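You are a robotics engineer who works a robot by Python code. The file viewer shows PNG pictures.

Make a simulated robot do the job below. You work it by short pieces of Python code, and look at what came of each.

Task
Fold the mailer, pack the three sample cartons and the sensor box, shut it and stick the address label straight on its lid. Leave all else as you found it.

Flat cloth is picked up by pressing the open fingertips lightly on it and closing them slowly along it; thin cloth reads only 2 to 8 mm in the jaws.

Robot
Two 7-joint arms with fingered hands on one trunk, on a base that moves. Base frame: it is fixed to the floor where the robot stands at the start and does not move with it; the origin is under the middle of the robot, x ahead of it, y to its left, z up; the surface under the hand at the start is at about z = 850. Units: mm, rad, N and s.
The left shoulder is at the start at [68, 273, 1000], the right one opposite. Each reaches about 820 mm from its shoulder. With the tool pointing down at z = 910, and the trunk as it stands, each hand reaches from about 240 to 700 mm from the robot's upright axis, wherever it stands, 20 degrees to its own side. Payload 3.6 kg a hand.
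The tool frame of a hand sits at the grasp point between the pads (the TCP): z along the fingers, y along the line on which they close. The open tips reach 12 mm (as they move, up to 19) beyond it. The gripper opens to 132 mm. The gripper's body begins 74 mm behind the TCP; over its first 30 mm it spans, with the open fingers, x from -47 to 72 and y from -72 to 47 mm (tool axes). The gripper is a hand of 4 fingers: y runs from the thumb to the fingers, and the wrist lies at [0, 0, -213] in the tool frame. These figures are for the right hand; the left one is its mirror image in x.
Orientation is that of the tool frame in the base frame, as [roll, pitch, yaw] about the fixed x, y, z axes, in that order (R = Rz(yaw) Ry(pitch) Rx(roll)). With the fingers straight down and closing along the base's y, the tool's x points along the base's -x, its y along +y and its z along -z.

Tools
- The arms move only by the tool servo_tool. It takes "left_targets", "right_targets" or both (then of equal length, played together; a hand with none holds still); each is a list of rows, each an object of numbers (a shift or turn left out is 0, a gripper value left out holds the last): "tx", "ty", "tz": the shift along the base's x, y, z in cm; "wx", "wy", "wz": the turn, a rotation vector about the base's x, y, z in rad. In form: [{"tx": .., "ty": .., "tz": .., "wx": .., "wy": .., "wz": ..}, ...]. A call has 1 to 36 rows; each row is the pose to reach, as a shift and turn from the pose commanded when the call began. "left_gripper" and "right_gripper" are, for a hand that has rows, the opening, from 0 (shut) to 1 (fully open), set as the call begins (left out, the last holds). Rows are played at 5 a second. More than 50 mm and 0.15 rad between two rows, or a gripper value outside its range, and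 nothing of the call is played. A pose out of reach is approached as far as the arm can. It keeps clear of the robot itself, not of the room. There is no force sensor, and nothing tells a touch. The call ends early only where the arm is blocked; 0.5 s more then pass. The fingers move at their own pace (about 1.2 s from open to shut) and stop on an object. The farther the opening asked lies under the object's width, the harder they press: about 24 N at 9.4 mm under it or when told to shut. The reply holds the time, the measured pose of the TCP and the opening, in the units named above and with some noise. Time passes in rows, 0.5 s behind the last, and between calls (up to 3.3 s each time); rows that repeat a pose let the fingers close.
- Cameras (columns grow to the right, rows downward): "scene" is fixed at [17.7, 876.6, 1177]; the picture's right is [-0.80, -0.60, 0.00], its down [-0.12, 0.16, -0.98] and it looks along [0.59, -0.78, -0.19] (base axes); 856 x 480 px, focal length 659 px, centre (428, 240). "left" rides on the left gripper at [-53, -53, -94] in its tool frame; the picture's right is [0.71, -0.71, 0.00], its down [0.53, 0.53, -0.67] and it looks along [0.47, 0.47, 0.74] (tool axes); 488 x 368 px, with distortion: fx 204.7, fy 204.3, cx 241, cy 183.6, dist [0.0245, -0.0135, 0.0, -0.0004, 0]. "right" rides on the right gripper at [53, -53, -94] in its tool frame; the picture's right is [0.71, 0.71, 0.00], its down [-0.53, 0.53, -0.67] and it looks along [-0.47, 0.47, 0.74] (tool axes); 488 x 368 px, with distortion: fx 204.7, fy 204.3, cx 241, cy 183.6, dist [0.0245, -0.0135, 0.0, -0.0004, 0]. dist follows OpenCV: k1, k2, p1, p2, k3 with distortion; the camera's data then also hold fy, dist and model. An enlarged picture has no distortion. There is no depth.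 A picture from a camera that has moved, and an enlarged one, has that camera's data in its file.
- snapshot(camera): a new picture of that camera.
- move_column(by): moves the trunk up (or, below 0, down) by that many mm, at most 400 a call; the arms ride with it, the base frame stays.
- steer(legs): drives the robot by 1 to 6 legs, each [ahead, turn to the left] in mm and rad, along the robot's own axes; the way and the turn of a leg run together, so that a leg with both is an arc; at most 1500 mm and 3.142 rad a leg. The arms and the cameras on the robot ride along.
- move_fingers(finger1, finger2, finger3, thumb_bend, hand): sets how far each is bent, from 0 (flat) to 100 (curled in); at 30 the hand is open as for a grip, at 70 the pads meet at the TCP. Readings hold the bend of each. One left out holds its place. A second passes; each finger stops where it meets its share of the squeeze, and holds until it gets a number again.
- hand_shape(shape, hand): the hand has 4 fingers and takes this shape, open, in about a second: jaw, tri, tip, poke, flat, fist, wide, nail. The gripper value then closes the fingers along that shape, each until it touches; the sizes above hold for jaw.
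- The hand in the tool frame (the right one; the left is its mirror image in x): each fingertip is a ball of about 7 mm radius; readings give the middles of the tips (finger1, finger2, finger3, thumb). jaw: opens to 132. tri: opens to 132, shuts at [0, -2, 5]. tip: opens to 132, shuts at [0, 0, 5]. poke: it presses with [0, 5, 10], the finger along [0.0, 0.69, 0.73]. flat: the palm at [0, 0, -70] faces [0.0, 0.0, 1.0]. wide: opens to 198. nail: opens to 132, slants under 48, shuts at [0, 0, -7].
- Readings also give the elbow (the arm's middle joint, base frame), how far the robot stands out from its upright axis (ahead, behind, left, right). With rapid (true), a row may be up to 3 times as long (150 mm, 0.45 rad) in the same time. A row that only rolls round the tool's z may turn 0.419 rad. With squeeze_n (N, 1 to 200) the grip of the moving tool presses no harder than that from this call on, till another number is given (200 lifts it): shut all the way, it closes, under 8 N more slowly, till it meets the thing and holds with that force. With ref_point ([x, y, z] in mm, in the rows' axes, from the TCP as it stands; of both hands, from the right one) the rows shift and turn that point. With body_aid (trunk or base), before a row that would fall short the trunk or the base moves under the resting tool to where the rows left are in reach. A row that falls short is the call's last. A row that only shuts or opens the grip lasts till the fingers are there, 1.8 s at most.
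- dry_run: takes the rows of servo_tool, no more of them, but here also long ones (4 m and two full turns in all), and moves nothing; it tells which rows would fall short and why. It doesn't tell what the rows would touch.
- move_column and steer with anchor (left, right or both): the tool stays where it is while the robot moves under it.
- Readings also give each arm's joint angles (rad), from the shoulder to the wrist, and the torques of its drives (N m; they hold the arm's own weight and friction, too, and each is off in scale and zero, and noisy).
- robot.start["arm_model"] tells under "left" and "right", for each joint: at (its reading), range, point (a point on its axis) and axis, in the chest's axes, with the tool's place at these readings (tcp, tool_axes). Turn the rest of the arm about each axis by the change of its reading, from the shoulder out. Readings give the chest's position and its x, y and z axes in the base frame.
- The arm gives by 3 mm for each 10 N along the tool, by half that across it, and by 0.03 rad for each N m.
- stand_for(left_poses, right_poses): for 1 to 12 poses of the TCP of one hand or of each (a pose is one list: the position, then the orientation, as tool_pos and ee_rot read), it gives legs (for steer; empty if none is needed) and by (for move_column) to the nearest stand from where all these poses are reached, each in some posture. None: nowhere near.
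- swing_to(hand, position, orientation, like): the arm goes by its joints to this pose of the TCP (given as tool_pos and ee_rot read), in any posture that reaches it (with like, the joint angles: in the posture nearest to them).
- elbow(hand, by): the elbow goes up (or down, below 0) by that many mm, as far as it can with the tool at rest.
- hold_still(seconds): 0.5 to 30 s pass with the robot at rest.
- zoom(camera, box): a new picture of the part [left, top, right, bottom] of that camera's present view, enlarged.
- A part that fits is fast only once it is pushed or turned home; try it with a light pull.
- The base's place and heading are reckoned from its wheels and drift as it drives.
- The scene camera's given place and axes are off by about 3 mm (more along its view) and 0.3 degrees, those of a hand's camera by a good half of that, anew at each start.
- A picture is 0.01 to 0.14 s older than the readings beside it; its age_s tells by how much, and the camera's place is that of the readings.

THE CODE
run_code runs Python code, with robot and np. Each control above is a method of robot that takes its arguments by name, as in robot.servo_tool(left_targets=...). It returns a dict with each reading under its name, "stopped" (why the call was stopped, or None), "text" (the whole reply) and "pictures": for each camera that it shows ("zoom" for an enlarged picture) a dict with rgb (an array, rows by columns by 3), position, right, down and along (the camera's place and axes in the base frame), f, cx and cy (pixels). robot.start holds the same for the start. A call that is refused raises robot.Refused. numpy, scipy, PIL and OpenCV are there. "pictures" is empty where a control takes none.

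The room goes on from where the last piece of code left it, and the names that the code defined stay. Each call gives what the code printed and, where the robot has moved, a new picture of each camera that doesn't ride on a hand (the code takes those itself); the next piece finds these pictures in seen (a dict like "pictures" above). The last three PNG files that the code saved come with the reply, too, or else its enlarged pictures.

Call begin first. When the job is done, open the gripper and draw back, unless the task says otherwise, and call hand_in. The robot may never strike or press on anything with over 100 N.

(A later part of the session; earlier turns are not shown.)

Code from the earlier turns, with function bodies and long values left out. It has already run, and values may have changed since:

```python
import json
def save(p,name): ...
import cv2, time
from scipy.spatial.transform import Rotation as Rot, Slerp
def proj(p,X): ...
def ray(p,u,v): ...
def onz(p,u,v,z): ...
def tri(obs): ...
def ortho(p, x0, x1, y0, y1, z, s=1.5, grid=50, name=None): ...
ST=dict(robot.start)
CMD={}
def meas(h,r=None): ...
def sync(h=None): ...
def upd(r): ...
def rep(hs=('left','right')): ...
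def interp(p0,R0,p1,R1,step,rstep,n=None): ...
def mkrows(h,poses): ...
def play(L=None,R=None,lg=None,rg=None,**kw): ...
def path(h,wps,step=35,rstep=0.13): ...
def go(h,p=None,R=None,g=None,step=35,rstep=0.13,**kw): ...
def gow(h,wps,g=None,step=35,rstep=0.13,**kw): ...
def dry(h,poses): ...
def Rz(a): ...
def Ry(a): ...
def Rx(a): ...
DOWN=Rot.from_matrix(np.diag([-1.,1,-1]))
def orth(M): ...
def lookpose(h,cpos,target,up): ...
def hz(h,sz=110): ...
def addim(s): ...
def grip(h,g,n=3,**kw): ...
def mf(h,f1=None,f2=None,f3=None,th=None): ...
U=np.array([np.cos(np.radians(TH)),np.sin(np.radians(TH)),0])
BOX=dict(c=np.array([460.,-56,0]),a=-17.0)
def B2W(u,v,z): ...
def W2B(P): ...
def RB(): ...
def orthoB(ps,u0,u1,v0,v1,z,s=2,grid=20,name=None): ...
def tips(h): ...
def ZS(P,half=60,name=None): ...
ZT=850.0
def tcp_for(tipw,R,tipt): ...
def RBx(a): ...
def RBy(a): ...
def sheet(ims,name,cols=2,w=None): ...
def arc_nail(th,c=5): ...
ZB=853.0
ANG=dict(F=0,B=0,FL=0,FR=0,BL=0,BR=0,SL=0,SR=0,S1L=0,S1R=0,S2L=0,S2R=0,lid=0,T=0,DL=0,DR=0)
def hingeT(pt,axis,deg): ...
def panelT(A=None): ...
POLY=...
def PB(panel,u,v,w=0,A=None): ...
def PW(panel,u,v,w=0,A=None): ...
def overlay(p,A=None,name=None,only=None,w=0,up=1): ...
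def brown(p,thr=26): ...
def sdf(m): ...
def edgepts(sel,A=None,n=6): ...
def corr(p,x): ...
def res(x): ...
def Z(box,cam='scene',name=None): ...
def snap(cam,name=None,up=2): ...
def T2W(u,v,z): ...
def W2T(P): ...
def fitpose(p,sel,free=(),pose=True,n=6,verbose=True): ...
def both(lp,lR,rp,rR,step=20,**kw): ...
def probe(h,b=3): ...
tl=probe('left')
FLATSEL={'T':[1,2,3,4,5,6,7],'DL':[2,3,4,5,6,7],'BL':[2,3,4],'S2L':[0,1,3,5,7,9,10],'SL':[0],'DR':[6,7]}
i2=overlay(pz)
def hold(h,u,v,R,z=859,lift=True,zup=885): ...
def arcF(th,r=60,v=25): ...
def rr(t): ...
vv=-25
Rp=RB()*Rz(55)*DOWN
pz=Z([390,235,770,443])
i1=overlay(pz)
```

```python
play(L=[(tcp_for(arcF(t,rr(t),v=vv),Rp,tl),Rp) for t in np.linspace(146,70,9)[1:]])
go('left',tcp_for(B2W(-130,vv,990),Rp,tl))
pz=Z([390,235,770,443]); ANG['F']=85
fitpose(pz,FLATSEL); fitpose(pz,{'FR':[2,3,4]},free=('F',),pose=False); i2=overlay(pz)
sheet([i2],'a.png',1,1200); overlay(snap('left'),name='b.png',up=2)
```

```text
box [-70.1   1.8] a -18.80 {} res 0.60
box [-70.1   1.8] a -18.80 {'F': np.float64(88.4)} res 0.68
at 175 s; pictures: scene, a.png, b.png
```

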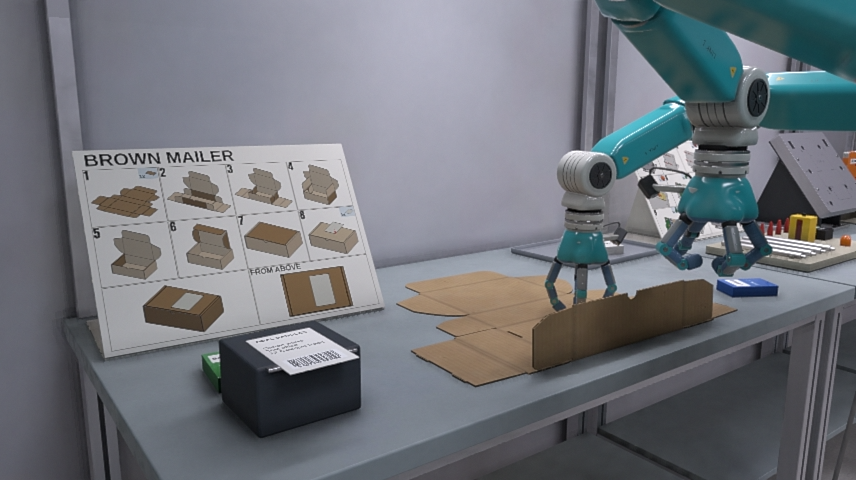

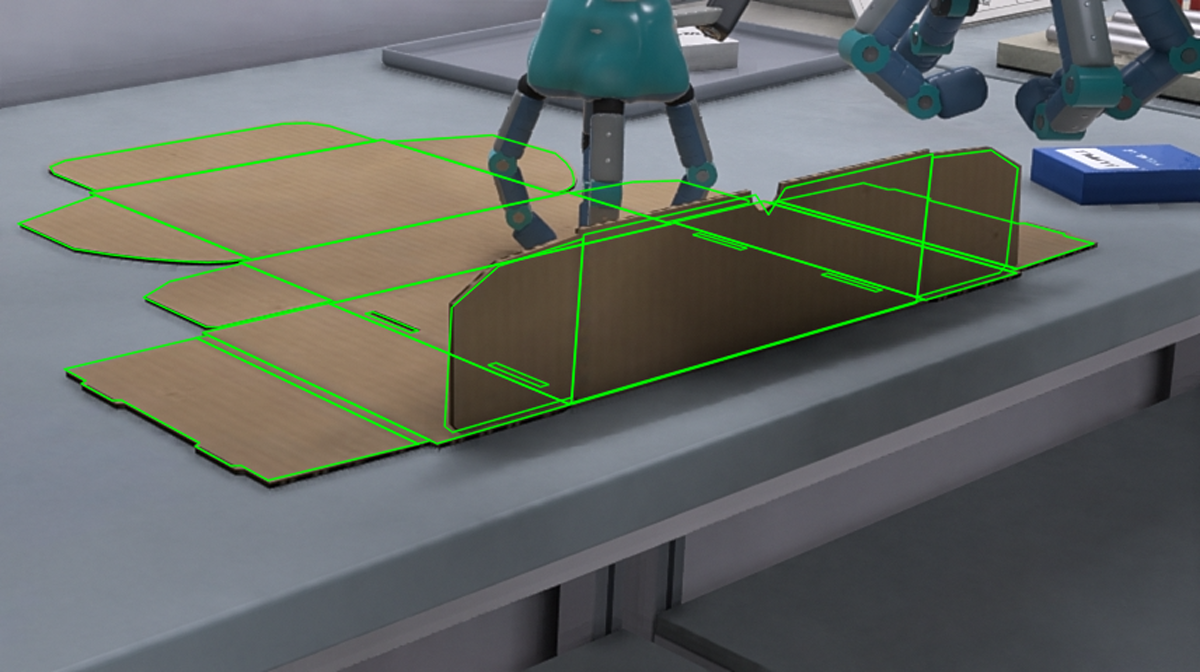

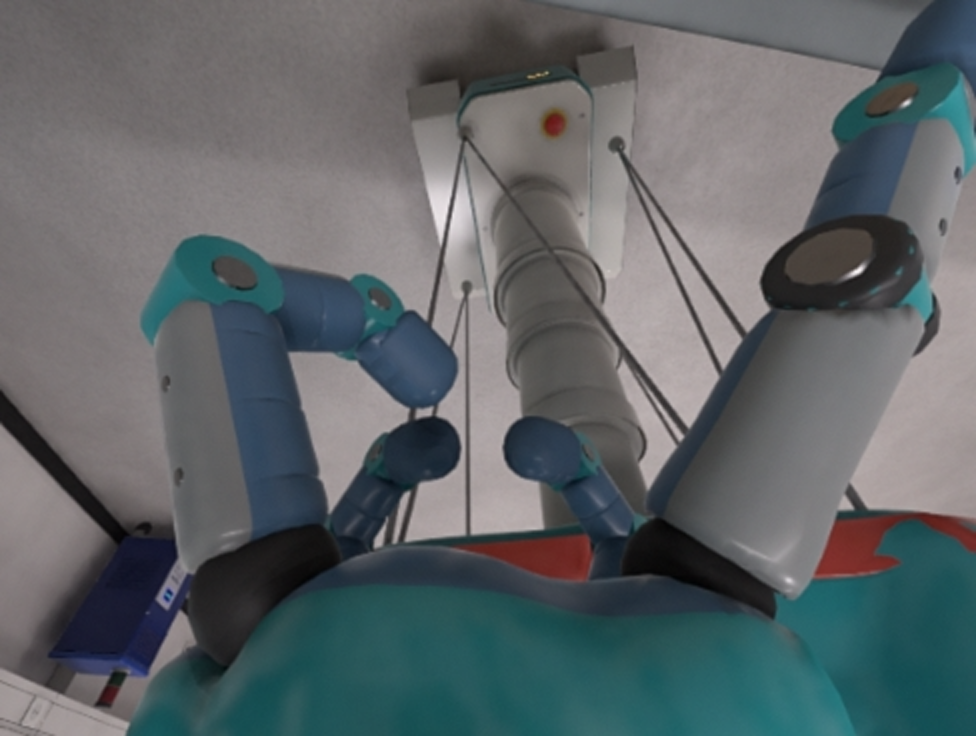

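```python
go('left',B2W(-150,230,1020))
go('right',np.array(CMD['right'][0])+[0,0,40],g=0.95)
grip('right',0.95,4)
hold('right',12,0,RB()*Rz(45)*DOWN,z=861,lift=False,zup=895); rep(['right']); print(ST['right_fingertips'],tips('right')[:,2])
go('right',np.array(CMD['right'][0])-U*30,step=6); rep(['right']); print(ST['right_fingertips'])
pz=Z([390,235,770,443]); 
fitpose(pz,FLATSEL); sheet([overlay(pz)],'a.png',1,1200)
```

```text
right pos [404.1 -38.1 863.1] err [0.1 0.2 2.1] roterr 0.002 w 126.0 q [1.62, 0.4, -1.72, 1.32, -1.4, 1.15, 2.31]
[[69.9, -0.3, 4.5], [0.5, 69.7, 5.5], [-68.5, 0.9, 5.0], [0.0, -70.7, 5.6]] [858.5 857.6 858.2 857.5]
right pos [375.8 -30.  864.5] err [ 0.5 -0.5  3.5] roterr 0.005 w 126.4 q [1.64, 0.41, -1.73, 1.44, -1.42, 1.13, 2.42]
[[67.6, -0.1, 5.7], [0.3, 68.8, 6.3], [-69.9, 0.4, 4.4], [-0.2, -69.0, 5.4]]
box [-77.2   1.6] a -18.75 {} res 0.54
at 183 s; pictures: scene, a.png
```

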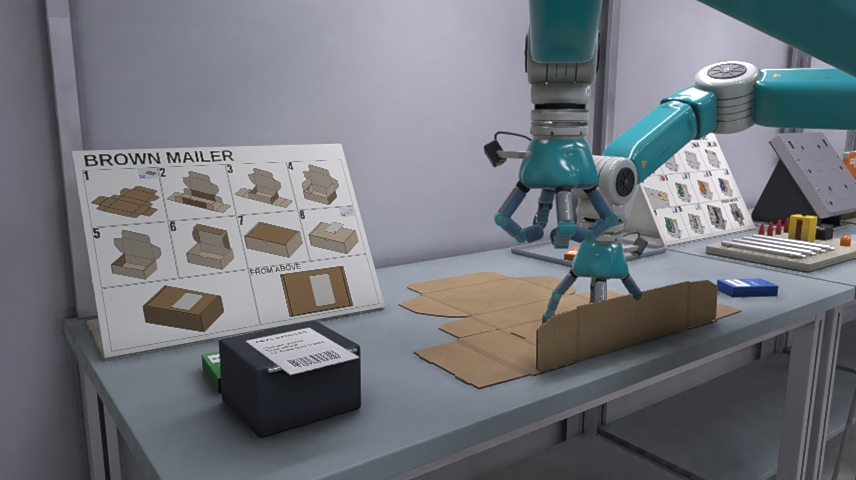

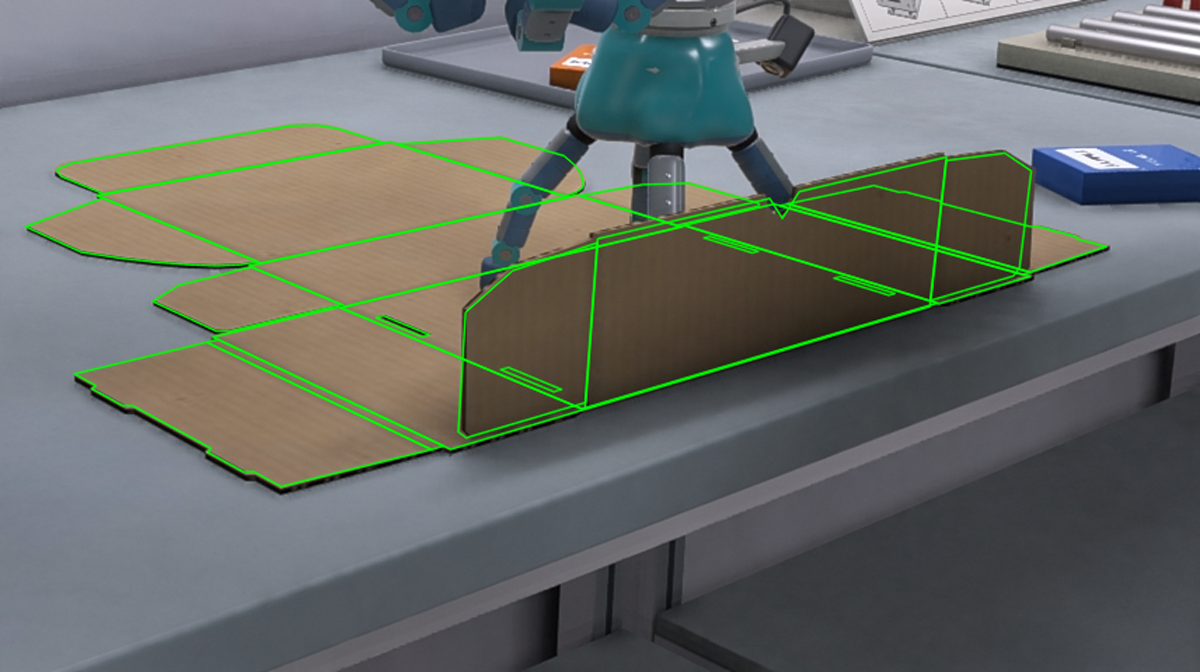

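```python
p=np.array(CMD['right'][0]); p[2]=869; go('right',p)
go('right',p-U*80,step=8); rep(['right'])
go('right',p-U*68+[0,0,5],step=8); go('right',p-U*60+[0,0,140])
BOX['c']=T2W(-148,2,0)
pz=Z([420,245,800,458]); 
fitpose(pz,FLATSEL); fitpose(pz,{'FR':[2,3,4]},free=('F',),pose=False); sheet([overlay(pz)],'a.png',1,1200)
```

```text
right pos [299.3  -4.2 870.6] err [0.5 1.9 1.6] roterr 0.005 w 125.7 q [1.7, 0.39, -1.75, 1.7, -1.49, 1.08, 2.72]
box [-146.8    3.1] a -18.46 {} res 0.60
box [-146.8    3.1] a -18.46 {'F': np.float64(85.1)} res 0.21
at 188 s; pictures: scene, a.png
```

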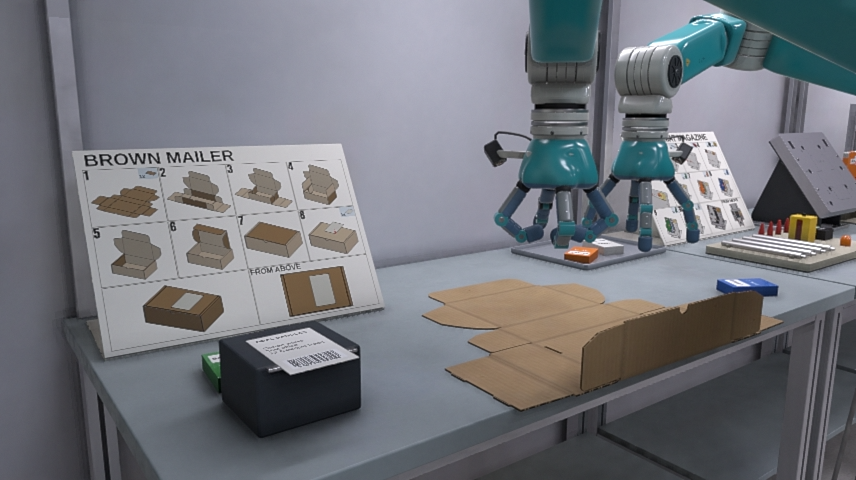

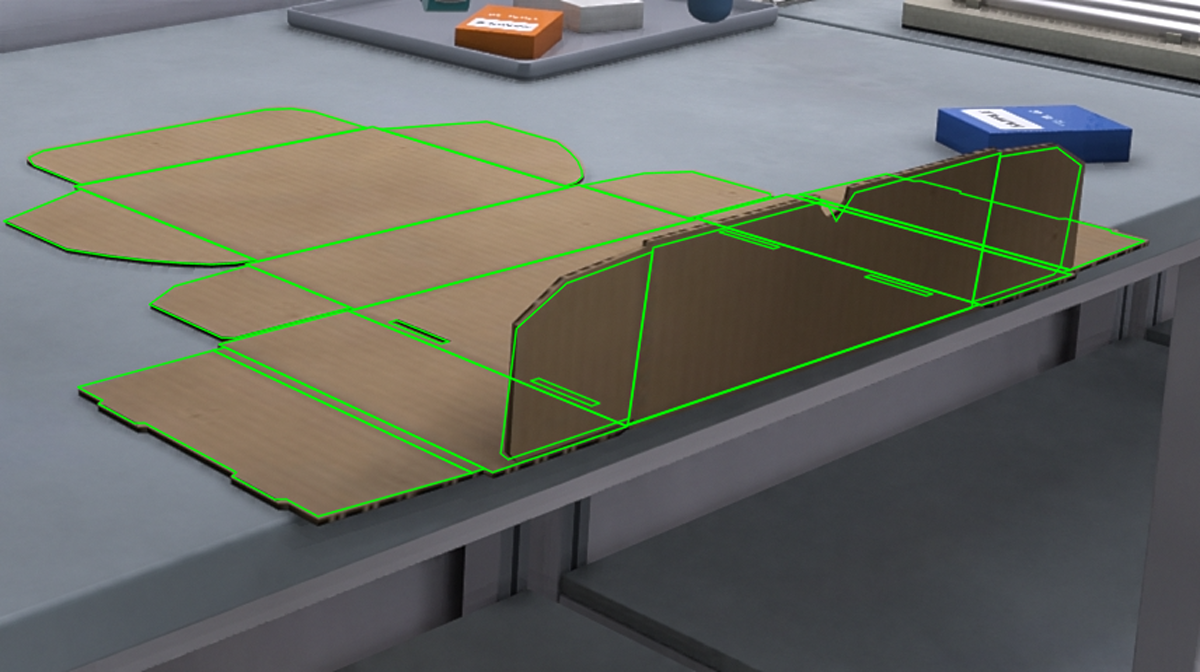

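```python
from scipy.optimize import brentq
AM=robot.start['arm_model']
def _rot(a,t):
    K=np.array([[0,-a[2],a[1]],[a[2],0,-a[0]],[-a[1],a[0],0]]); return np.eye(3)+np.sin(t)*K+(1-np.cos(t))*K@K
AMn={h:dict(at=np.array(AM[h]['at']),pt=np.array(AM[h]['point']),ax=np.array([np.array(a)/np.linalg.norm(a) for a in AM[h]['axis']]),rng=np.array(AM[h]['range']),tcp=np.array(AM[h]['tcp']),R=orth(np.array(AM[h]['tool_axes']).T)) for h in AM}
def chest(): return np.array(ST['chest position']),orth(np.array(ST['chest axes']).T)
def fk(h,q,ch=None):
    m=AMn[h]; t,R=ch or chest(); P=[];A=[]
    for i in range(7):
        P.append(R@m['pt'][i]+t); A.append(R@m['ax'][i])
        Ri=_rot(m['ax'][i],q[i]-m['at'][i]); t=t+R@(m['pt'][i]-Ri@m['pt'][i]); R=R@Ri
    return R@m['tcp']+t,R@m['R'],np.array(P),np.array(A)
def ik(h,p,R,q0=None,it=60,ch=None):
    q=np.array(ST[h+'_joint angles'] if q0 is None else q0,float); m=AMn[h]; Rm=R.as_matrix(); ch=ch or chest()
    for _ in range(it):
        pp,RR,P,A=fk(h,q,ch); e=np.r_[(p-pp)/300,Rot.from_matrix(Rm@RR.T).as_rotvec()]
        if np.linalg.norm(e)<2e-3: break
        J=np.vstack([np.cross(A,pp-P).T/300,A.T]); W=np.ones(7)
        for k in range(2):
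            Jw=J*W; dq=W*(Jw.T@np.linalg.solve(Jw@Jw.T+2e-3*np.eye(6),e))
            W[((q+dq)>m['rng'][:,1]-.02)|((q+dq)<m['rng'][:,0]+.02)]=0.02
        dq*=min(1,.35/max(1e-9,np.abs(dq).max())); q=np.clip(q+dq,m['rng'][:,0]+.02,m['rng'][:,1]-.02)
    return q,float(np.linalg.norm(e)),P
for h in('left','right'):
    pp,RR,P,A=fk(h,ST[h+'_joint angles']); print(pp-ST[h+'_tool_pos'],P[3],ST[h+'_elbow'],P[5]-pp)
FL=(43.5,29,17.5)
def chain(r,z):
    d=np.array([r-35,z+76.]); D=min(np.linalg.norm(d),89.9)
    def ends(q2):
        a=np.array([0,-q2,-1.65*q2]); return np.cumsum(np.array(FL)[:,None]*np.stack([np.sin(a),np.cos(a)],1),0)
    q2=brentq(lambda q:np.linalg.norm(ends(q)[-1])-D,0,2.2); E=ends(q2)
    a=np.arctan2(d[0],d[1])-np.arctan2(E[-1,0],E[-1,1]); c,s=np.cos(a),np.sin(a)
    E=np.stack([E[:,0]*c+E[:,1]*s,-E[:,0]*s+E[:,1]*c],1)*np.linalg.norm(d)/D
    return np.vstack([[0,0],E])+[35,-76]
def hand_sph(h,ft=None):
    ft=np.array(ST[h+'_fingertips'] if ft is None else ft,float); m=1 if h=='right' else -1
    dirs=np.array([[m,0,0],[0,1,0],[-m,0,0],[0,-1,0]],float); S=[];L=[]
    for i in range(4):
        C=chain(ft[i]@dirs[i],ft[i][2])
        for j,n in enumerate((5,4,3)):
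            for k in range(1,n+1):
                c=C[j]+(C[j+1]-C[j])*k/n; S.append(np.r_[dirs[i]*c[0]+[0,0,c[1]],7.5 if j==2 else 8.5]); L.append('f%d%s'%(i,'pmd'[j]))
    for a in np.arange(8)*np.pi/4:
        S.append([31*np.cos(a),31*np.sin(a),-88,16]);L.append('palm'); S.append([22*np.cos(a),22*np.sin(a),-110,18]);L.append('palm')
    for z,r in((-135,35),(-155,36),(-180,42),(-213,54)): S.append([0,0,z,r]);L.append('wrist')
    for k,z,r in((40,-112,9),(50,-110,10),(60,-104,20),(52,-132,8)): S.append([m*k,-k,z,r]);L.append('cam')
    return np.array(S),np.array(L)
def polydist(X,poly):
    # X: N x 3 in the panel's flat coordinates
    a=np.array(poly,float); b=np.roll(a,-1,0); p=X[:,None,:2]; e=b-a
    t=np.clip(((p-a)*e).sum(-1)/(e*e).sum(-1),0,1); d2=((p-a-t[...,None]*e)**2).sum(-1).min(1)
    c=((a[:,1]>p[...,1])!=(b[:,1]>p[...,1]))&(p[...,0]<e[:,0]*(p[...,1]-a[:,1])/np.where(e[:,1]==0,1e-9,e[:,1])+a[:,0])
    d2=np.where(c.sum(1)%2==1,0,d2); return np.sqrt(d2+(X[:,2]+1.5)**2)-1.5
def world_sph(h,p,R,HS,elb=None):
    S,L=HS; X=p+R.apply(S[:,:3]); r=S[:,3]
    if elb is not None:
        w=p+R.apply([0,0,-213]); F=np.array([w+(elb-w)*t for t in np.linspace(.15,1,7)])
        X=np.vstack([X,F]); r=np.r_[r,[44,44,46,46,48,52,66]]; L=np.r_[L,['fore']*7]
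    return X,r,L
def boxdist(X,lo,hi): 
    d=np.maximum(np.maximum(np.array(lo)-X,X-np.array(hi)),0); return np.linalg.norm(d,axis=1)
def clear(WS,A=None,skip=(),pre=None,other=None,allp=False,T=None):
    X,r,L=WS; Xb=W2B(X)-[0,0,ZB]; T=T or panelT(A); out=[]
    for k in POLY:
        Tk=T[k] if pre is None else pre@T[k]
        d=polydist((Xb-Tk[:3,3])@Tk[:3,:3],POLY[k])-r
        for (lab,pan) in skip:
            if pan in(k,'*'): d=np.where(np.char.startswith(L,lab),999,d)
        i=d.argmin(); out.append((d[i],L[i],k))
    Xt=W2T(X); d=boxdist(Xt,[-203,-2000,800],[420,700,ZT])-r
    for (lab,pan) in skip:
        if pan in('table','*'): d=np.where(np.char.startswith(L,lab),999,d)
    i=d.argmin(); out.append((d[i],L[i],'table'))
    for nm,lo,hi in OBST:
        d=boxdist(Xt,lo,hi)-r; i=d.argmin(); out.append((d[i],L[i],nm))
    if other is not None:
        d=np.linalg.norm(X[:,None]-other[0][None],axis=2)-r[:,None]-other[1][None]; i,j=np.unravel_index(d.argmin(),d.shape); out.append((d[i,j],L[i],'other:'+other[2][j]))
    out.sort(); return out if allp else out[0]
OBST=[('sign',[190,195,850],[420,620,1000]),('sign2',[240,195,1000],[420,620,1130]),('printer',[-130,405,850],[10,545,950]),('wall',[415,-900,850],[600,900,2000])]
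def drawsph(p,WS,im=None,col=(255,0,255)):
    im=p['rgb'].copy() if im is None else im
    uv=proj(p,WS[0]); d=(WS[0]-p['position'])@p['along']
    for c,dd,r in zip(uv,d,WS[1]):
        if dd>20: cv2.circle(im,(int(c[0]),int(c[1])),int(r*p['f']/dd),col,1,cv2.LINE_AA)
    return im
def now_sph(h): return world_sph(h,*meas(h),hand_sph(h),np.array(ST[h+'_elbow']))
pz=Z([420,0,856,300]); im=drawsph(pz,now_sph('left')); im=drawsph(pz,now_sph('right'),im,(255,255,0)); sheet([im],'a.png',1,1300)
```

```text
[0.5 0.2 2.8] [ 179.9  464.8 1319.3] [180.1, 463.7, 1318.5] [  0.3  -0.3 212.9]
[-0.2  0.5  1.8] [ 262.8 -286.2 1294. ] [260.5, -284.7, 1292.2] [ -0.   -0.2 212.9]
at 188 s; pictures: a.png
```

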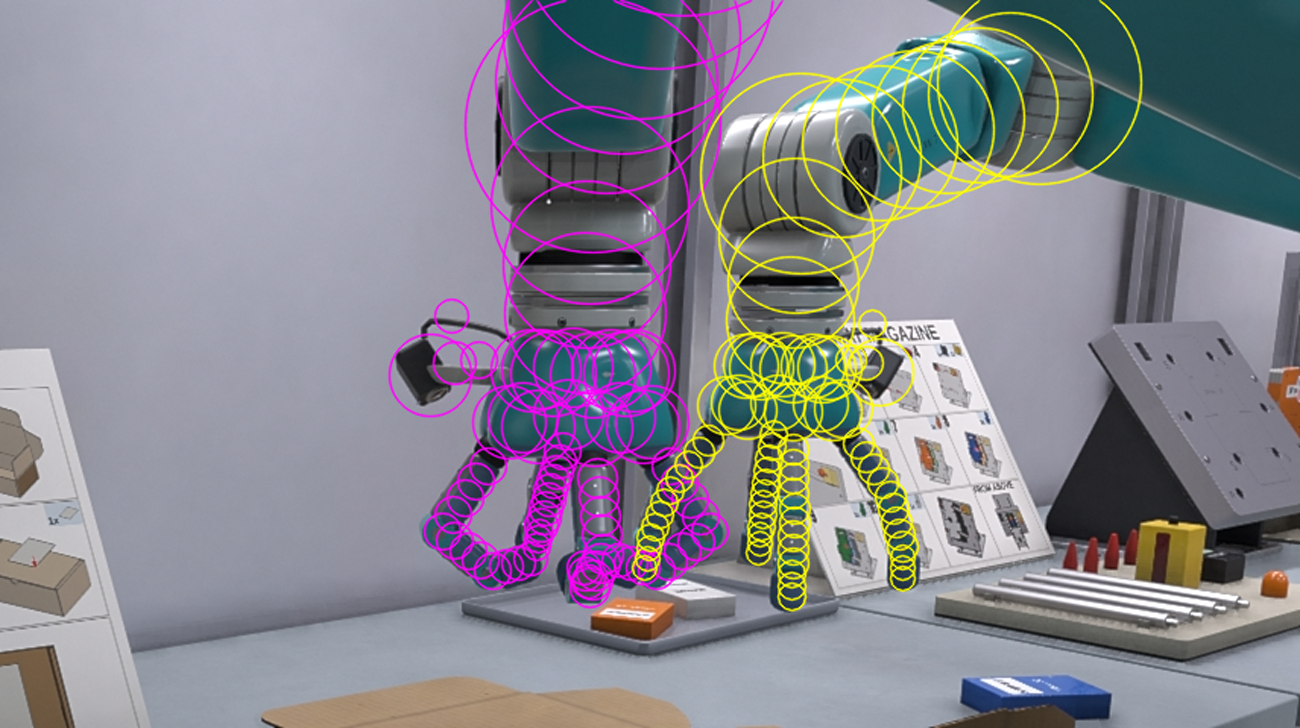

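```python
ANG['F']=88
def ori(az,tilt,yaw):
    # wrist leans by tilt toward azimuth az (box frame, deg); yaw about the tool's own axis
    ax=RB().apply([-np.sin(np.radians(az)),np.cos(np.radians(az)),0])
    return Rot.from_rotvec(ax*np.radians(tilt))*RB()*Rz(yaw)*DOWN
def FT(h,kind):
    m=1 if h=='right' else -1
    if kind=='th': return np.array([[m*19.3,0,-27],[0,19.5,-27],[-m*19.3,0,-27],[0,-98,-12.2]])
    if kind=='f2': return np.array([[m*19.3,0,-27],[0,98,-12.],[-m*19.3,0,-27],[0,21,-36]])
    if kind=='th30': return np.array([[m*19.3,0,-27],[0,19.5,-27],[-m*19.3,0,-27],[0,-73,5]])
    if kind=='th50': return np.array([[m*19.3,0,-27],[0,19.5,-27],[-m*19.3,0,-27],[0,-41,5]])
    if kind=='f230': return np.array([[m*19.3,0,-27],[0,73,5.],[-m*19.3,0,-27],[0,21,-36]])
    if kind=='f250': return np.array([[m*19.3,0,-27],[0,41,5.],[-m*19.3,0,-27],[0,21,-36]])
    if kind.startswith('jaw'):
        r=float(kind[3:]); return np.array([[m*r,0,5],[0,r,5.],[-m*r,0,5],[0,-r,5]])
def TIPI(kind): return 3 if kind.startswith('th') else 1
def evalpose(h,kind,R,states,other=None,useik=True,q0=None,skip=None,tipt=None,ft=None):
    # states: list of (tip in box frame, A, pre)
    ft=FT(h,kind) if ft is None else ft
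    key=(h,kind,ft.tobytes())
    if key not in _HS: _HS[key]=hand_sph(h,ft)
    HS=_HS[key]; i=TIPI(kind); worst=(999,); q=q0; qs=[]
    sk=skip if skip is not None else [('f%dd'%i,'*')]
    for n,(tip,A,pre) in enumerate(states):
        Rn_=R[n] if isinstance(R,list) else R
        p=tcp_for(B2W(*tip),Rn_,ft[i] if tipt is None else tipt); elb=None
        if useik:
            q,e,P=ik(h,p,Rn_,q)
            if e>5e-3: return (-99,'ik',n),None
            elb=P[3]; qs.append(q)
        o=other[n] if isinstance(other,list) else other
        c=clear(world_sph(h,p,Rn_,HS,elb),A,sk,pre,o,T=TC(A))
        if c[0]<worst[0]: worst=(round(float(c[0]),1),str(c[1]),c[2],n)
        if worst[0]<-8: break
    return worst,qs
_HS={};_TC={}
def TC(A):
    k=json.dumps([{a:float(b) for a,b in ANG.items()},{a:float(b) for a,b in (A or {}).items()}],sort_keys=True)
    if k not in _TC: _TC[k]=panelT(A)
    return _TC[k]
def search(h,kinds,states,other=None,n=6,tilts=(0,15,30,45,60),azs=range(0,360,30),yaws=range(0,360,20),maxik=120,**kw):
    c=[]
    for kind in kinds:
        for t in tilts:
            for az in (azs if t else [0]):
                for y in yaws:
                    w,_=evalpose(h,kind,ori(az,t,y),states,other,False,**kw)
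                    if w[0]>-3: c.append((w[0],kind,az,t,y))
    c.sort(reverse=True); out=[]
    for w0,kind,az,t,y in c[:maxik]:
        best=None
        for q7 in (None,-2,2):
            q0=np.array(ST[h+'_joint angles']); 
            if q7 is not None: q0[6]=q7
            w,qs=evalpose(h,kind,ori(az,t,y),states,other,True,q0=q0,**kw)
            if qs: best=(w,qs); break
        if best: out.append((best[0][0],kind,az,t,y,best[0][1:],np.round(best[1][0],2).tolist()))
    out.sort(key=lambda o:-o[0]); print(len(c),'clear,',len(out),'reachable')
    for o in out[:n]: print(o)
    return out
def baseup(th): return {'B':th},hingeT([76.5,0,-1.5],[0,1,0],th)
t0=time.time()
st=[((112,-100,861),)+baseup(t) for t in (110,95,70)]
o=search('right',['th','f2','th30','f230'],st,tilts=(15,30,45),azs=(0,-30,-60,-90,-120),n=12); print(time.time()-t0)
st=[((108,-170,861),)+baseup(t) for t in (120,105,70)]
o=search('right',['th','f2','th30','f230'],st,tilts=(0,15,30,45),azs=(0,-30,-60,-90,-120,180),n=12); print(time.time()-t0)
```

```text
0 clear, 0 reachable
3.680014133453369
1 clear, 1 reachable
(1.0, 'f230', -60, 15, 60, ('wrist', 'S2R', 0), [1.35, 1.01, -1.64, 1.49, -1.24, 1.0, 1.45])
8.538363456726074
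at 188 s; pictures: none, as the robot has not moved
```

```python
for tip,th in [((118,-105,861),100),((118,-105,861),92),((115,-172,861),105),((115,-150,861),100)]:
    print(tip,th)
    st=[(tip,)+baseup(t) for t in (th,80)]
    o=search('right',['th','f2','th30','f230'],st,tilts=(10,20,30,40),azs=(30,0,-30,-60,-90,-120),yaws=range(0,360,15),n=4)
```

```text
(118, -105, 861) 100
63 clear, 59 reachable
(6.1, 'f230', -60, 40, 135, ('palm', 'F', 0), [1.21, 0.69, -1.27, 1.07, -1.0, 1.14, -0.09])
(4.7, 'th30', 30, 30, 210, ('f0m', 'DR', 1), [1.36, 0.49, -1.46, 0.8, -1.34, 1.78, -1.2])
(4.7, 'f230', 30, 30, 30, ('f2m', 'DR', 1), [1.48, 0.49, -1.77, 0.81, -1.07, 1.66, 1.89])
(4.7, 'f230', -60, 30, 120, ('f0m', 'lid', 1), [1.27, 0.68, -1.37, 1.09, -1.11, 1.12, 0.27])
(118, -105, 861) 92
215 clear, 120 reachable
(14.7, 'f230', -60, 30, 135, ('f1m', 'B', 0), [1.29, 0.68, -1.36, 1.14, -1.13, 1.11, 0.07])
(13.5, 'f2', -60, 40, 150, ('f1m', 'B', 1), [1.24, 0.6, -1.26, 1.0, -1.03, 1.14, -0.31])
(13.2, 'f230', 0, 10, 90, ('f0m', 'DR', 1), [1.44, 0.55, -1.59, 0.97, -1.28, 1.33, 0.97])
(13.2, 'f230', -30, 10, 60, ('f2m', 'DR', 1), [1.43, 0.75, -1.64, 1.25, -1.26, 1.18, 1.54])
(115, -172, 861) 105
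114 clear, 114 reachable
(15.5, 'f230', -90, 10, 45, ('f0m', 'table', 1), [1.43, 1.09, -1.74, 1.67, -1.42, 0.91, 1.9])
(15.0, 'f230', -60, 10, 45, ('f0m', 'table', 1), [1.41, 1.05, -1.71, 1.58, -1.32, 1.0, 1.8])
(11.8, 'f230', -30, 10, 45, ('wrist', 'FR', 0), [1.42, 0.99, -1.7, 1.49, -1.27, 1.11, 1.77])
(8.5, 'f230', -90, 20, 75, ('palm', 'FR', 0), [1.35, 1.07, -1.64, 1.58, -1.31, 0.82, 1.23])
(115, -150, 861) 100
120 clear, 120 reachable
(8.2, 'f230', -60, 10, 30, ('wrist', 'FR', 0), [1.43, 1.04, -1.73, 1.63, -1.34, 0.97, 2.13])
(8.2, 'f230', -90, 40, 105, ('palm', 'FR', 0), [1.19, 1.07, -1.47, 1.56, -1.08, 0.62, 0.45])
(8.1, 'th30', 30, 40, 195, ('palm', 'FR', 0), [1.44, 0.55, -1.77, 0.83, -1.05, 1.82, -1.03])
(8.1, 'f230', 30, 40, 15, ('palm', 'FR', 0), [1.47, 0.55, -1.84, 0.84, -0.99, 1.79, 2.1])
at 188 s; pictures: none, as the robot has not moved
```

```python
def tipB(th,r,v): return tuple(PB('B',76.5+r,v,-10.5,{'B':th}))
for v in (-100,-60):
    st=[(tipB(t,66-7*np.radians(t-50),v),{'B':t},None) for t in (140,48,75,100)]
    print('push',v); o=search('right',['th','f2','th30','f230'],st,tilts=(0,15,30,45,60),azs=(0,-30,-60,-90,-120,-150),yaws=range(0,360,15),n=4)
def tipbase(th,r,v):
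    A,pre=baseup(th); q=pre@np.array([76.5-r,v,-10.5,1]); return (q[0],q[1],q[2]+ZB),A,pre
st=[tipbase(t,140,-40) for t in (95,60,75)]
print('lift'); o=search('left',['th','f2'],st,tilts=(0,15,30),azs=(0,60,90,120,180),yaws=range(0,360,15),n=6)
```

```text
push -100
24 clear, 14 reachable
(3.3, 'f2', -60, 30, 90, ('f1m', 'lid', 1), [1.27, 0.83, -1.46, 1.42, -1.14, 0.97, 0.95])
(3.2, 'f2', -60, 45, 120, ('f1m', 'lid', 1), [1.16, 0.76, -1.27, 1.33, -0.99, 1.0, 0.28])
(0.9, 'f2', -60, 30, 105, ('wrist', 'T', 1), [1.29, 0.78, -1.43, 1.39, -1.16, 1.0, 0.73])
(0.4, 'f230', -60, 60, 120, ('f2p', 'lid', 1), [0.97, 0.81, -1.1, 1.36, -0.82, 1.04, 0.08])
push -60
15 clear, 5 reachable
(0.4, 'f230', -60, 60, 120, ('f2p', 'lid', 1), [1.0, 0.71, -1.09, 1.28, -0.86, 1.03, 0.12])
(-0.2, 'f230', -60, 45, 90, ('f1m', 'lid', 1), [1.14, 0.79, -1.31, 1.39, -0.98, 0.95, 0.8])
(-0.3, 'f230', -60, 45, 75, ('f0m', 'table', 0), [1.12, 0.83, -1.33, 1.42, -0.97, 0.92, 1.03])
(-0.7, 'th30', -60, 45, 285, ('f3m', 'lid', 1), [1.79, 0.58, -2.42, 1.37, 0.44, 0.75, 2.81])
lift
143 clear, 120 reachable
(10.0, 'f2', 180, 30, 270, ('f1m', 'F', 1), [1.96, 0.29, -1.83, 1.95, -2.03, 1.03, -1.2])
(9.6, 'th', 180, 30, 90, ('f3m', 'F', 1), [1.91, 0.31, -1.78, 1.95, -2.05, 1.09, 1.91])
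(9.6, 'f2', 180, 30, 285, ('f1m', 'F', 1), [1.97, 0.22, -1.8, 1.88, -1.99, 1.04, -0.95])
(9.6, 'f2', 180, 30, 255, ('f1m', 'F', 1), [1.95, 0.37, -1.85, 1.99, -2.06, 1.01, -1.48])
(9.2, 'th', 180, 30, 105, ('f3m', 'F', 1), [1.92, 0.23, -1.76, 1.88, -2.01, 1.09, 2.17])
(9.2, 'th', 180, 30, 75, ('f3m', 'F', 1), [1.9, 0.38, -1.8, 1.99, -2.07, 1.06, 1.63])
at 188 s; pictures: none, as the robot has not moved
```

```python
def probe2(h,b=3):
    upd(robot.hand_shape(shape='poke',hand=h)); mf(h,f2=b); mf(h,th=100); upd(robot.hold_still(seconds=0.8)); print(h,ST[h+'_fingertips']); return np.array(ST[h+'_fingertips'][1])
def chk(h,P,A=None,skip=(),pre=None,other='now',verbose=True):
    HS=hand_sph(h); q=None; worst=(999,)
    o=now_sph('left' if h=='right' else 'right') if isinstance(other,str) else other
    for n,(p,R) in enumerate(P):
        q,e,PP=ik(h,np.array(p),R,q)
        if e>5e-3: print('  ik fails at',n,np.round(q,2).tolist()); return (-99,'ik',n)
        a=A[n] if isinstance(A,list) else A; pr_=pre[n] if isinstance(pre,list) else pre
        c=clear(world_sph(h,np.array(p),R,HS,PP[3]),a,skip,pr_,o,T=TC(a))
        if c[0]<worst[0]: worst=(round(float(c[0]),1),str(c[1]),c[2],n)
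    if verbose: print('  chk',h,worst,'of',len(P),'q',np.round(q,2).tolist())
    return worst
def sgo(h,wps,minc=3,skip=(),step=35,A=None,pre=None,**kw):
    P=path(h,wps,step); w=chk(h,P,A,skip,pre)
    if w[0]<minc: raise RuntimeError('clearance '+str(w))
    ok=play(L=P,**kw) if h=='left' else play(R=P,**kw)
    if not ok: raise RuntimeError('stopped')
def TP(h,u,v,z,R,i=1): return (tcp_for(B2W(u,v,z),R,TIP[h]),R)
TIP={}
TIP['left']=probe2('left',3); TIP['right']=probe2('right',30)
Rh=ori(-60,30,135)
sgo('right',[TP('right',115,-105,960,Rh),TP('right',115,-105,870,Rh)])
for z in (862,858,854):
    go('right',*TP('right',115,-105,z,Rh),step=5); print(W2B(tips('right'))[1],ST['right_fingertips'][1],ST['right_joint torques'])
```

```text
left [[-19.4, -0.1, -27.0], [-0.3, 84.2, -2.8], [19.3, 0.2, -27.1], [-0.8, 24.2, -33.0]]
right [[19.0, 0.0, -27.1], [-0.2, 51.9, 5.3], [-19.7, 1.0, -27.4], [0.1, 22.8, -32.8]]
  chk right (9.4, 'f1d', 'B', 15) of 16 q [1.26, 0.76, -1.33, 1.3, -1.18, 1.1, 0.15]
[  99.4 -120.   860.9] [0.1, 73.5, 5.4] [17.68, 5.3, 6.84, 1.19, 0.11, -0.35, 0.01]
[  98.8 -121.   859.3] [0.1, 73.5, 5.4] [15.32, 3.81, 5.19, 0.71, -0.22, -0.05, -0.21]
[ 101.  -119.5  858.3] [0.9, 72.6, 4.6] [14.15, 3.09, 3.53, 0.71, -0.56, -0.04, -0.23]
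at 204 s; pictures: scene
```

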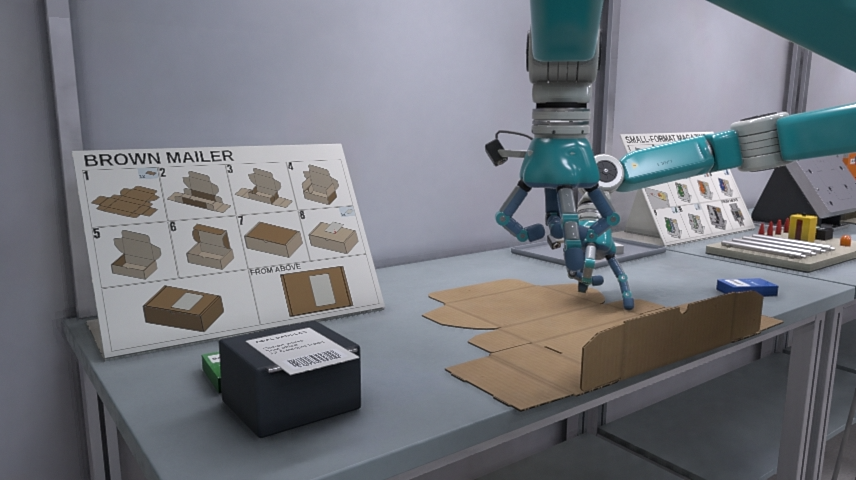

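```python
def settle(h,n=6):
    for i in range(n):
        a=np.array(ST[h+'_fingertips']); upd(robot.hold_still(seconds=0.8))
        if np.abs(np.array(ST[h+'_fingertips'])-a).max()<0.8: break
    return np.array(ST[h+'_fingertips'])
def probe2(h,b=3):
    upd(robot.hand_shape(shape='poke',hand=h)); mf(h,f2=b); settle(h); mf(h,th=100); f=settle(h); print(h,f.tolist()); TIP[h]=f[1]
go('right',np.array(CMD['right'][0])+[0,0,20])
TIP['right']=settle('right')[1]; TIP['left']=np.array(ST['left_fingertips'][1]); print(ST['left_fingertips'],ST['right_fingertips'])
go('right',*TP('right',113,-105,872,Rh)); go('right',*TP('right',113,-105,853,Rh),step=5); print(W2B(tips('right'))[1],ST['right_fingertips'][1],ST['right_joint torques'])
Rq=ori(0,0,245)
W=[(B2W(-190,120,1040),ori(0,0,-30)),TP('left',-100,-50,1000,Rq),TP('left',-100,-50,824,Rq),TP('left',-68,-50,824,Rq)]
print(chk('left',path('left',W))); print(dry('left',W))
```

```text
[[-19.4, -0.1, -27.0], [0.2, 96.6, -10.5], [19.3, 0.2, -27.1], [-0.8, 24.2, -33.0]] [[19.0, 0.0, -27.1], [0.0, 72.7, 5.3], [-19.7, 1.0, -27.4], [0.1, 22.8, -32.8]]
[ 112.8 -103.2  859.2] [0.0, 72.7, 5.3] [14.53, 2.62, 3.66, 1.08, -0.26, 0.1, -0.2]
  chk left (0.4, 'f1m', 'F', 30) of 31 q [1.59, 0.31, -1.85, 2.06, -1.87, 1.07, -1.77]
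(0.4, 'f1m', 'F', 30)
left hand would fall short: row 2, 3, 4 (row 2: the arm would meet the robot's body; short by 59.0 mm and 0.628 rad; another posture of the arm reaches the last pose; with body_aid the robot looks for a place from which the rows are in reach)
left fingertips at the last pose, as now bent (base frame): [[155.0, 15.0, 841.0], [239.0, -38.0, 825.0], [182.0, 42.0, 841.0], [186.0, 12.0, 847.0]]
at 208 s; pictures: scene
```

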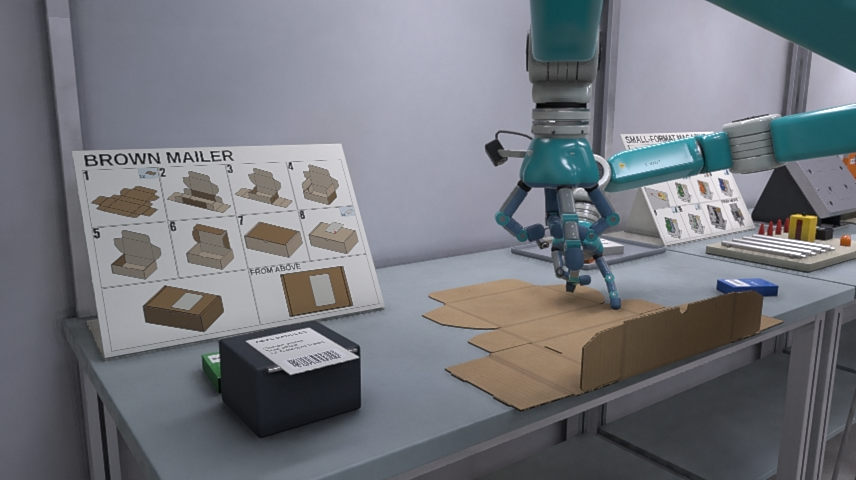

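```python
for yaw in (225,245,270,290,310):
  for v in (-60,-20,20):
    Rq=ori(0,0,yaw)
    W=[(B2W(-150,120,1040),ori(0,0,-30)),TP('left',-92,v,1000,Rq),TP('left',-92,v,824,Rq),TP('left',-68,v,824,Rq)]
    print(yaw,v,dry('left',W)[:110].replace('\n',' '), chk('left',path('left',W)[-8:],verbose=False))
```

```text
225 -60 left hand would fall short: row 3, 4 (row 3: the arm would meet the robot's body; short by 133.0 mm and 0.0 ra (-3.0, 'f1m', 'F', 7)
225 -20 left hand would fall short: row 3, 4 (row 3: the arm would meet the robot's body; short by 111.0 mm and 0.0 ra (-3.0, 'f1m', 'F', 7)
225 20 left hand would fall short: row 3, 4 (row 3: the arm would meet the robot's body; short by 92.0 mm and 0.0 rad (-3.0, 'f1m', 'F', 7)
245 -60 left hand would fall short: row 2, 3 (row 2: the arm would meet the robot's body; short by 48.0 mm and 0.471 r (0.4, 'f1m', 'F', 7)
245 -20 every row is in reach left fingertips at the last pose, as now bent (base frame): [[165.0, 43.0, 841.0], [248. (0.4, 'f1m', 'F', 7)
245 20 every row is in reach left fingertips at the last pose, as now bent (base frame): [[178.0, 81.0, 841.0], [261. (0.4, 'f1m', 'F', 7)
270 -60 left hand would fall short: row 2, 3 (row 2: the arm would meet the robot's body; short by 61.0 mm and 0.332 r (1.3, 'f1m', 'F', 7)
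270 -20 left hand would fall short: row 2, 3 (row 2: the arm would meet the robot's body; short by 39.0 mm and 0.279 r (1.3, 'f1m', 'F', 7)
270 20 left hand would fall short: row 2 (row 2: the arm would meet the robot's body; short by 18.0 mm and 0.175 rad; (1.3, 'f1m', 'F', 7)
290 -60 every row is in reach left fingertips at the last pose, as now bent (base frame): [[139.0, -69.0, 841.0], [236 (0.6, 'f1m', 'F', 7)
290 -20 every row is in reach left fingertips at the last pose, as now bent (base frame): [[152.0, -31.0, 841.0], [249 (0.6, 'f1m', 'F', 7)
290 20 every row is in reach left fingertips at the last pose, as now bent (base frame): [[165.0, 7.0, 841.0], [261.0 (0.6, 'f1m', 'F', 7)
310 -60 every row is in reach left fingertips at the last pose, as now bent (base frame): [[153.0, -101.0, 841.0], [23 (-2.1, 'f1m', 'F', 7)
310 -20 every row is in reach left fingertips at the last pose, as now bent (base frame): [[165.0, -63.0, 841.0], [249 (-2.1, 'f1m', 'F', 7)
310 20 every row is in reach left fingertips at the last pose, as now bent (base frame): [[178.0, -25.0, 841.0], [261 (-2.1, 'f1m', 'F', 7)
at 208 s; pictures: scene
```

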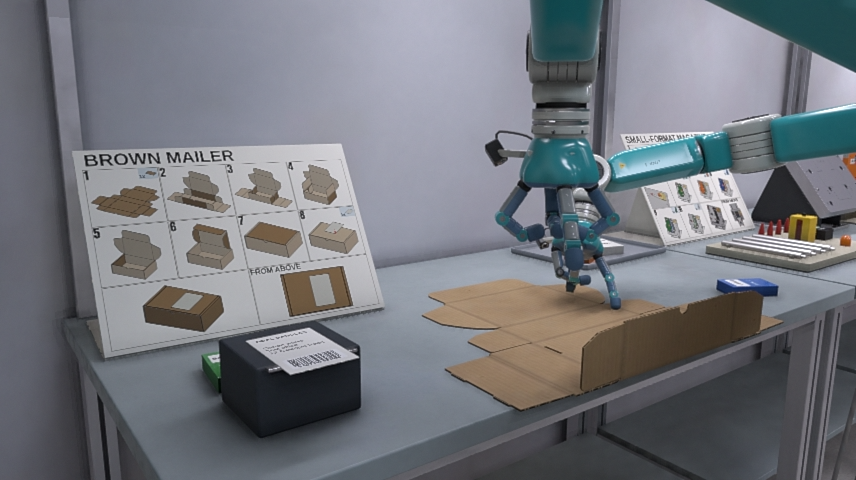

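```python
vv=-60; Rq=ori(0,0,295)
W=[(B2W(-150,120,1040),ori(0,0,-30)),TP('left',-93,vv,1000,Rq),TP('left',-93,vv,822,Rq),TP('left',-68,vv,822,Rq)]
sgo('left',W[:3],minc=1); sgo('left',W[3:],minc=-1,step=8); print(W2B(tips('left'))[1])
def liftpose(th):
    r=np.interp(th,[0,20,95],[145,140,132]); tip,A,pre=tipbase(th,r,vv); R=ori(180,np.interp(th,[0,25,70],[0,0,20]),295)
    return TP('left',*tip,R),A,pre
ths=np.arange(0,101,5); LP=[liftpose(t) for t in ths]
for i in (2,6,10,14,18,19,20): print(ths[i],chk('left',[LP[i][0]],LP[i][1],[('f1','*')],LP[i][2],verbose=False),clear(now_sph('right'),LP[i][1],[('f1d','*')],LP[i][2]))
print(dry('left',[l[0] for l in LP]))
ZS(B2W(-76,-40,870),90,'a.png')
```

```text
chk left (5.3, 'f1d', 'F', 21) of 25 q [1.76, -0.02, -1.86, 1.9, -1.74, 0.97, -0.74]
  chk left (1.4, 'f1m', 'F', 3) of 4 q [1.74, 0.02, -1.82, 1.85, -1.69, 1.0, -0.85]
[-68.7 -59.3 822.4]
10 (40.9, 'palm', 'F', 0) (np.float64(12.04862665137819), np.str_('f1m'), 'B')
30 (46.3, 'f0p', 'SR', 0) (np.float64(12.048626651378186), np.str_('f1m'), 'B')
50 (52.9, 'f0p', 'SR', 0) (np.float64(12.048626651378182), np.str_('f1m'), 'B')
70 (62.2, 'f0p', 'SR', 0) (np.float64(12.048626651378182), np.str_('f1m'), 'B')
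90 (67.8, 'f0p', 'SR', 0) (np.float64(12.048626651378186), np.str_('f1m'), 'B')
95 (62.1, 'f1d', 'other:f2p', 0) (np.float64(1.741704332407565), np.str_('wrist'), 'F')
100 (52.9, 'f1d', 'other:f2p', 0) (np.float64(-12.224939467921445), np.str_('wrist'), 'F')
every row is in reach
left fingertips at the last pose, as now bent (base frame): [[291.0, -127.0, 971.0], [386.0, -98.0, 983.0], [288.0, -90.0, 966.0], [310.0, -105.0, 982.0]]
at 215 s; pictures: scene, a.png
```

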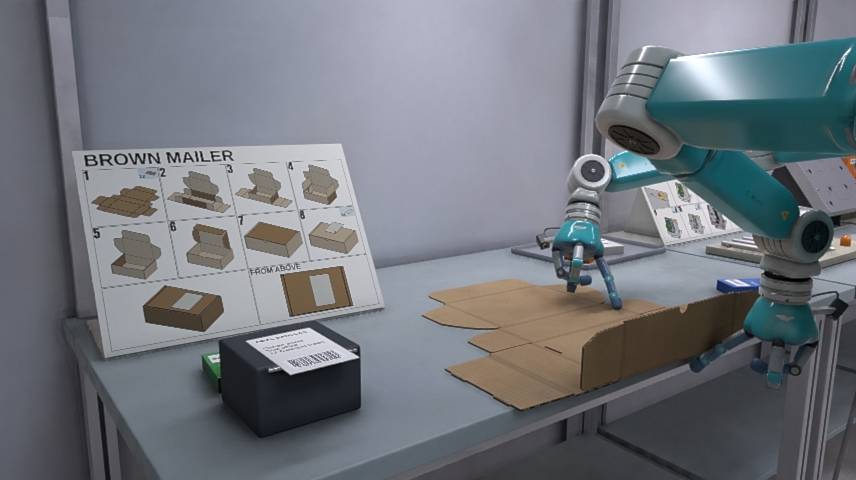

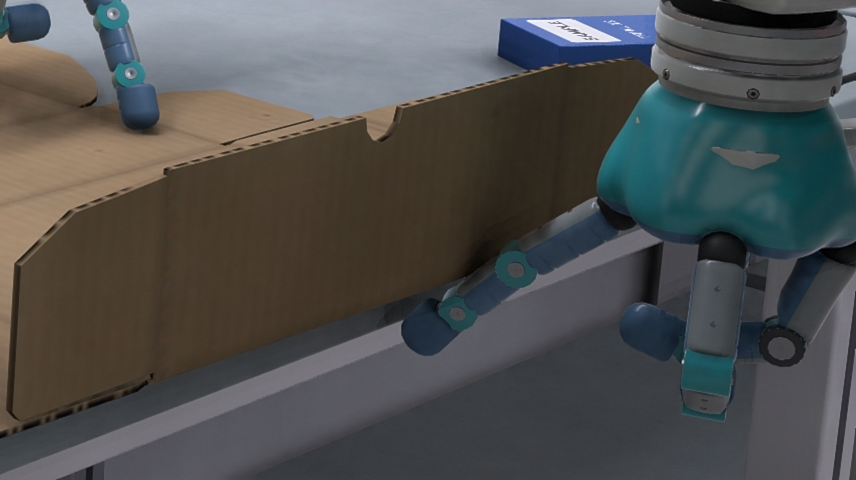

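```python
def ov_pre(p,th):
    global panelT
    A,pre=baseup(th); _p=panelT
    panelT=lambda a=None:{k:pre@v for k,v in _p(a).items()}
    try: return overlay(p,A)
    finally: panelT=_p
go('left',*LP[0][0],step=6)
play(L=[liftpose(t)[0] for t in np.arange(2.5,20.1,2.5)])
i1=ov_pre(Z([420,160,840,440]),24)
play(L=[liftpose(t)[0] for t in np.arange(25,45.1,5)])
i2=ov_pre(Z([420,160,840,440]),46); print(ST['left_fingertips'][1],ST['left_joint torques'])
sheet([i1,i2],'a.png')
```

```text
[-0.1, 95.8, -9.2] [11.72, 6.07, 5.83, -1.36, -0.64, 0.15, -0.15]
at 220 s; pictures: scene, a.png
```

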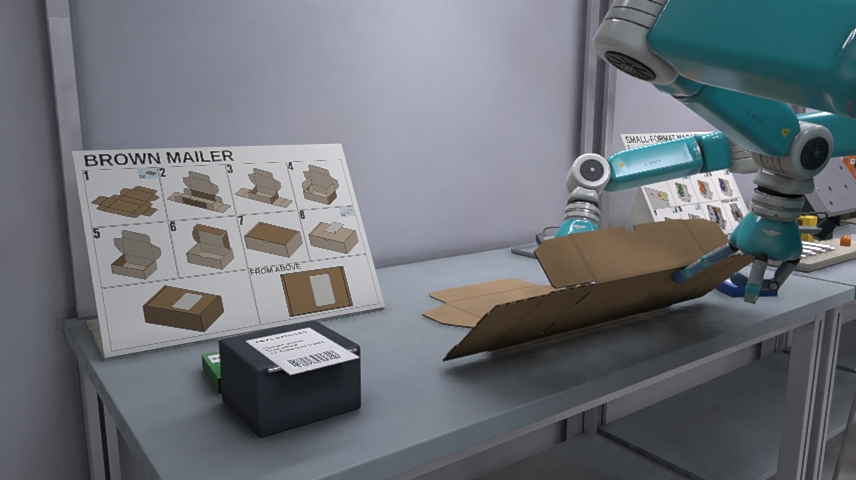

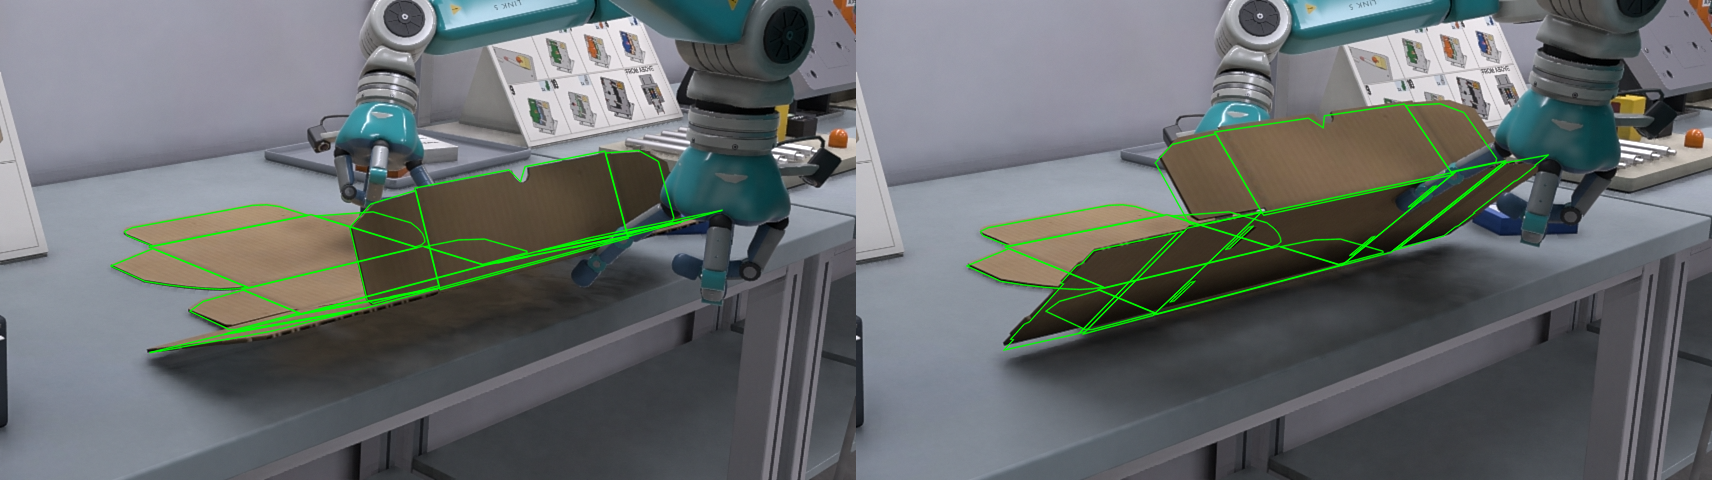

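```python
play(L=[liftpose(t)[0] for t in np.arange(50,92.1,4.2)])
i1=ov_pre(Z([400,120,840,420]),91); print(ST['left_fingertips'][1],ST['left_joint torques']); rep()
sheet([i1],'a.png',1,1200); snap('right','b.png')
```

```text
[0.5, 97.8, -10.9] [12.17, 6.58, 5.13, -1.96, -0.54, 0.03, -0.08]
left pos [ 280.2 -104.4  944.9] err [-1.3  0.4  0.6] roterr 0.005 w 16.0 q [1.98, 0.18, -1.66, 1.72, -1.68, 1.1, -1.02]
right pos [ 458.9 -116.5  872.9] err [-0.8  2.5  5.9] roterr 0.013 w 15.8 q [1.29, 0.69, -1.32, 1.17, -1.16, 1.14, 0.12]
at 222 s; pictures: scene, a.png, b.png
```

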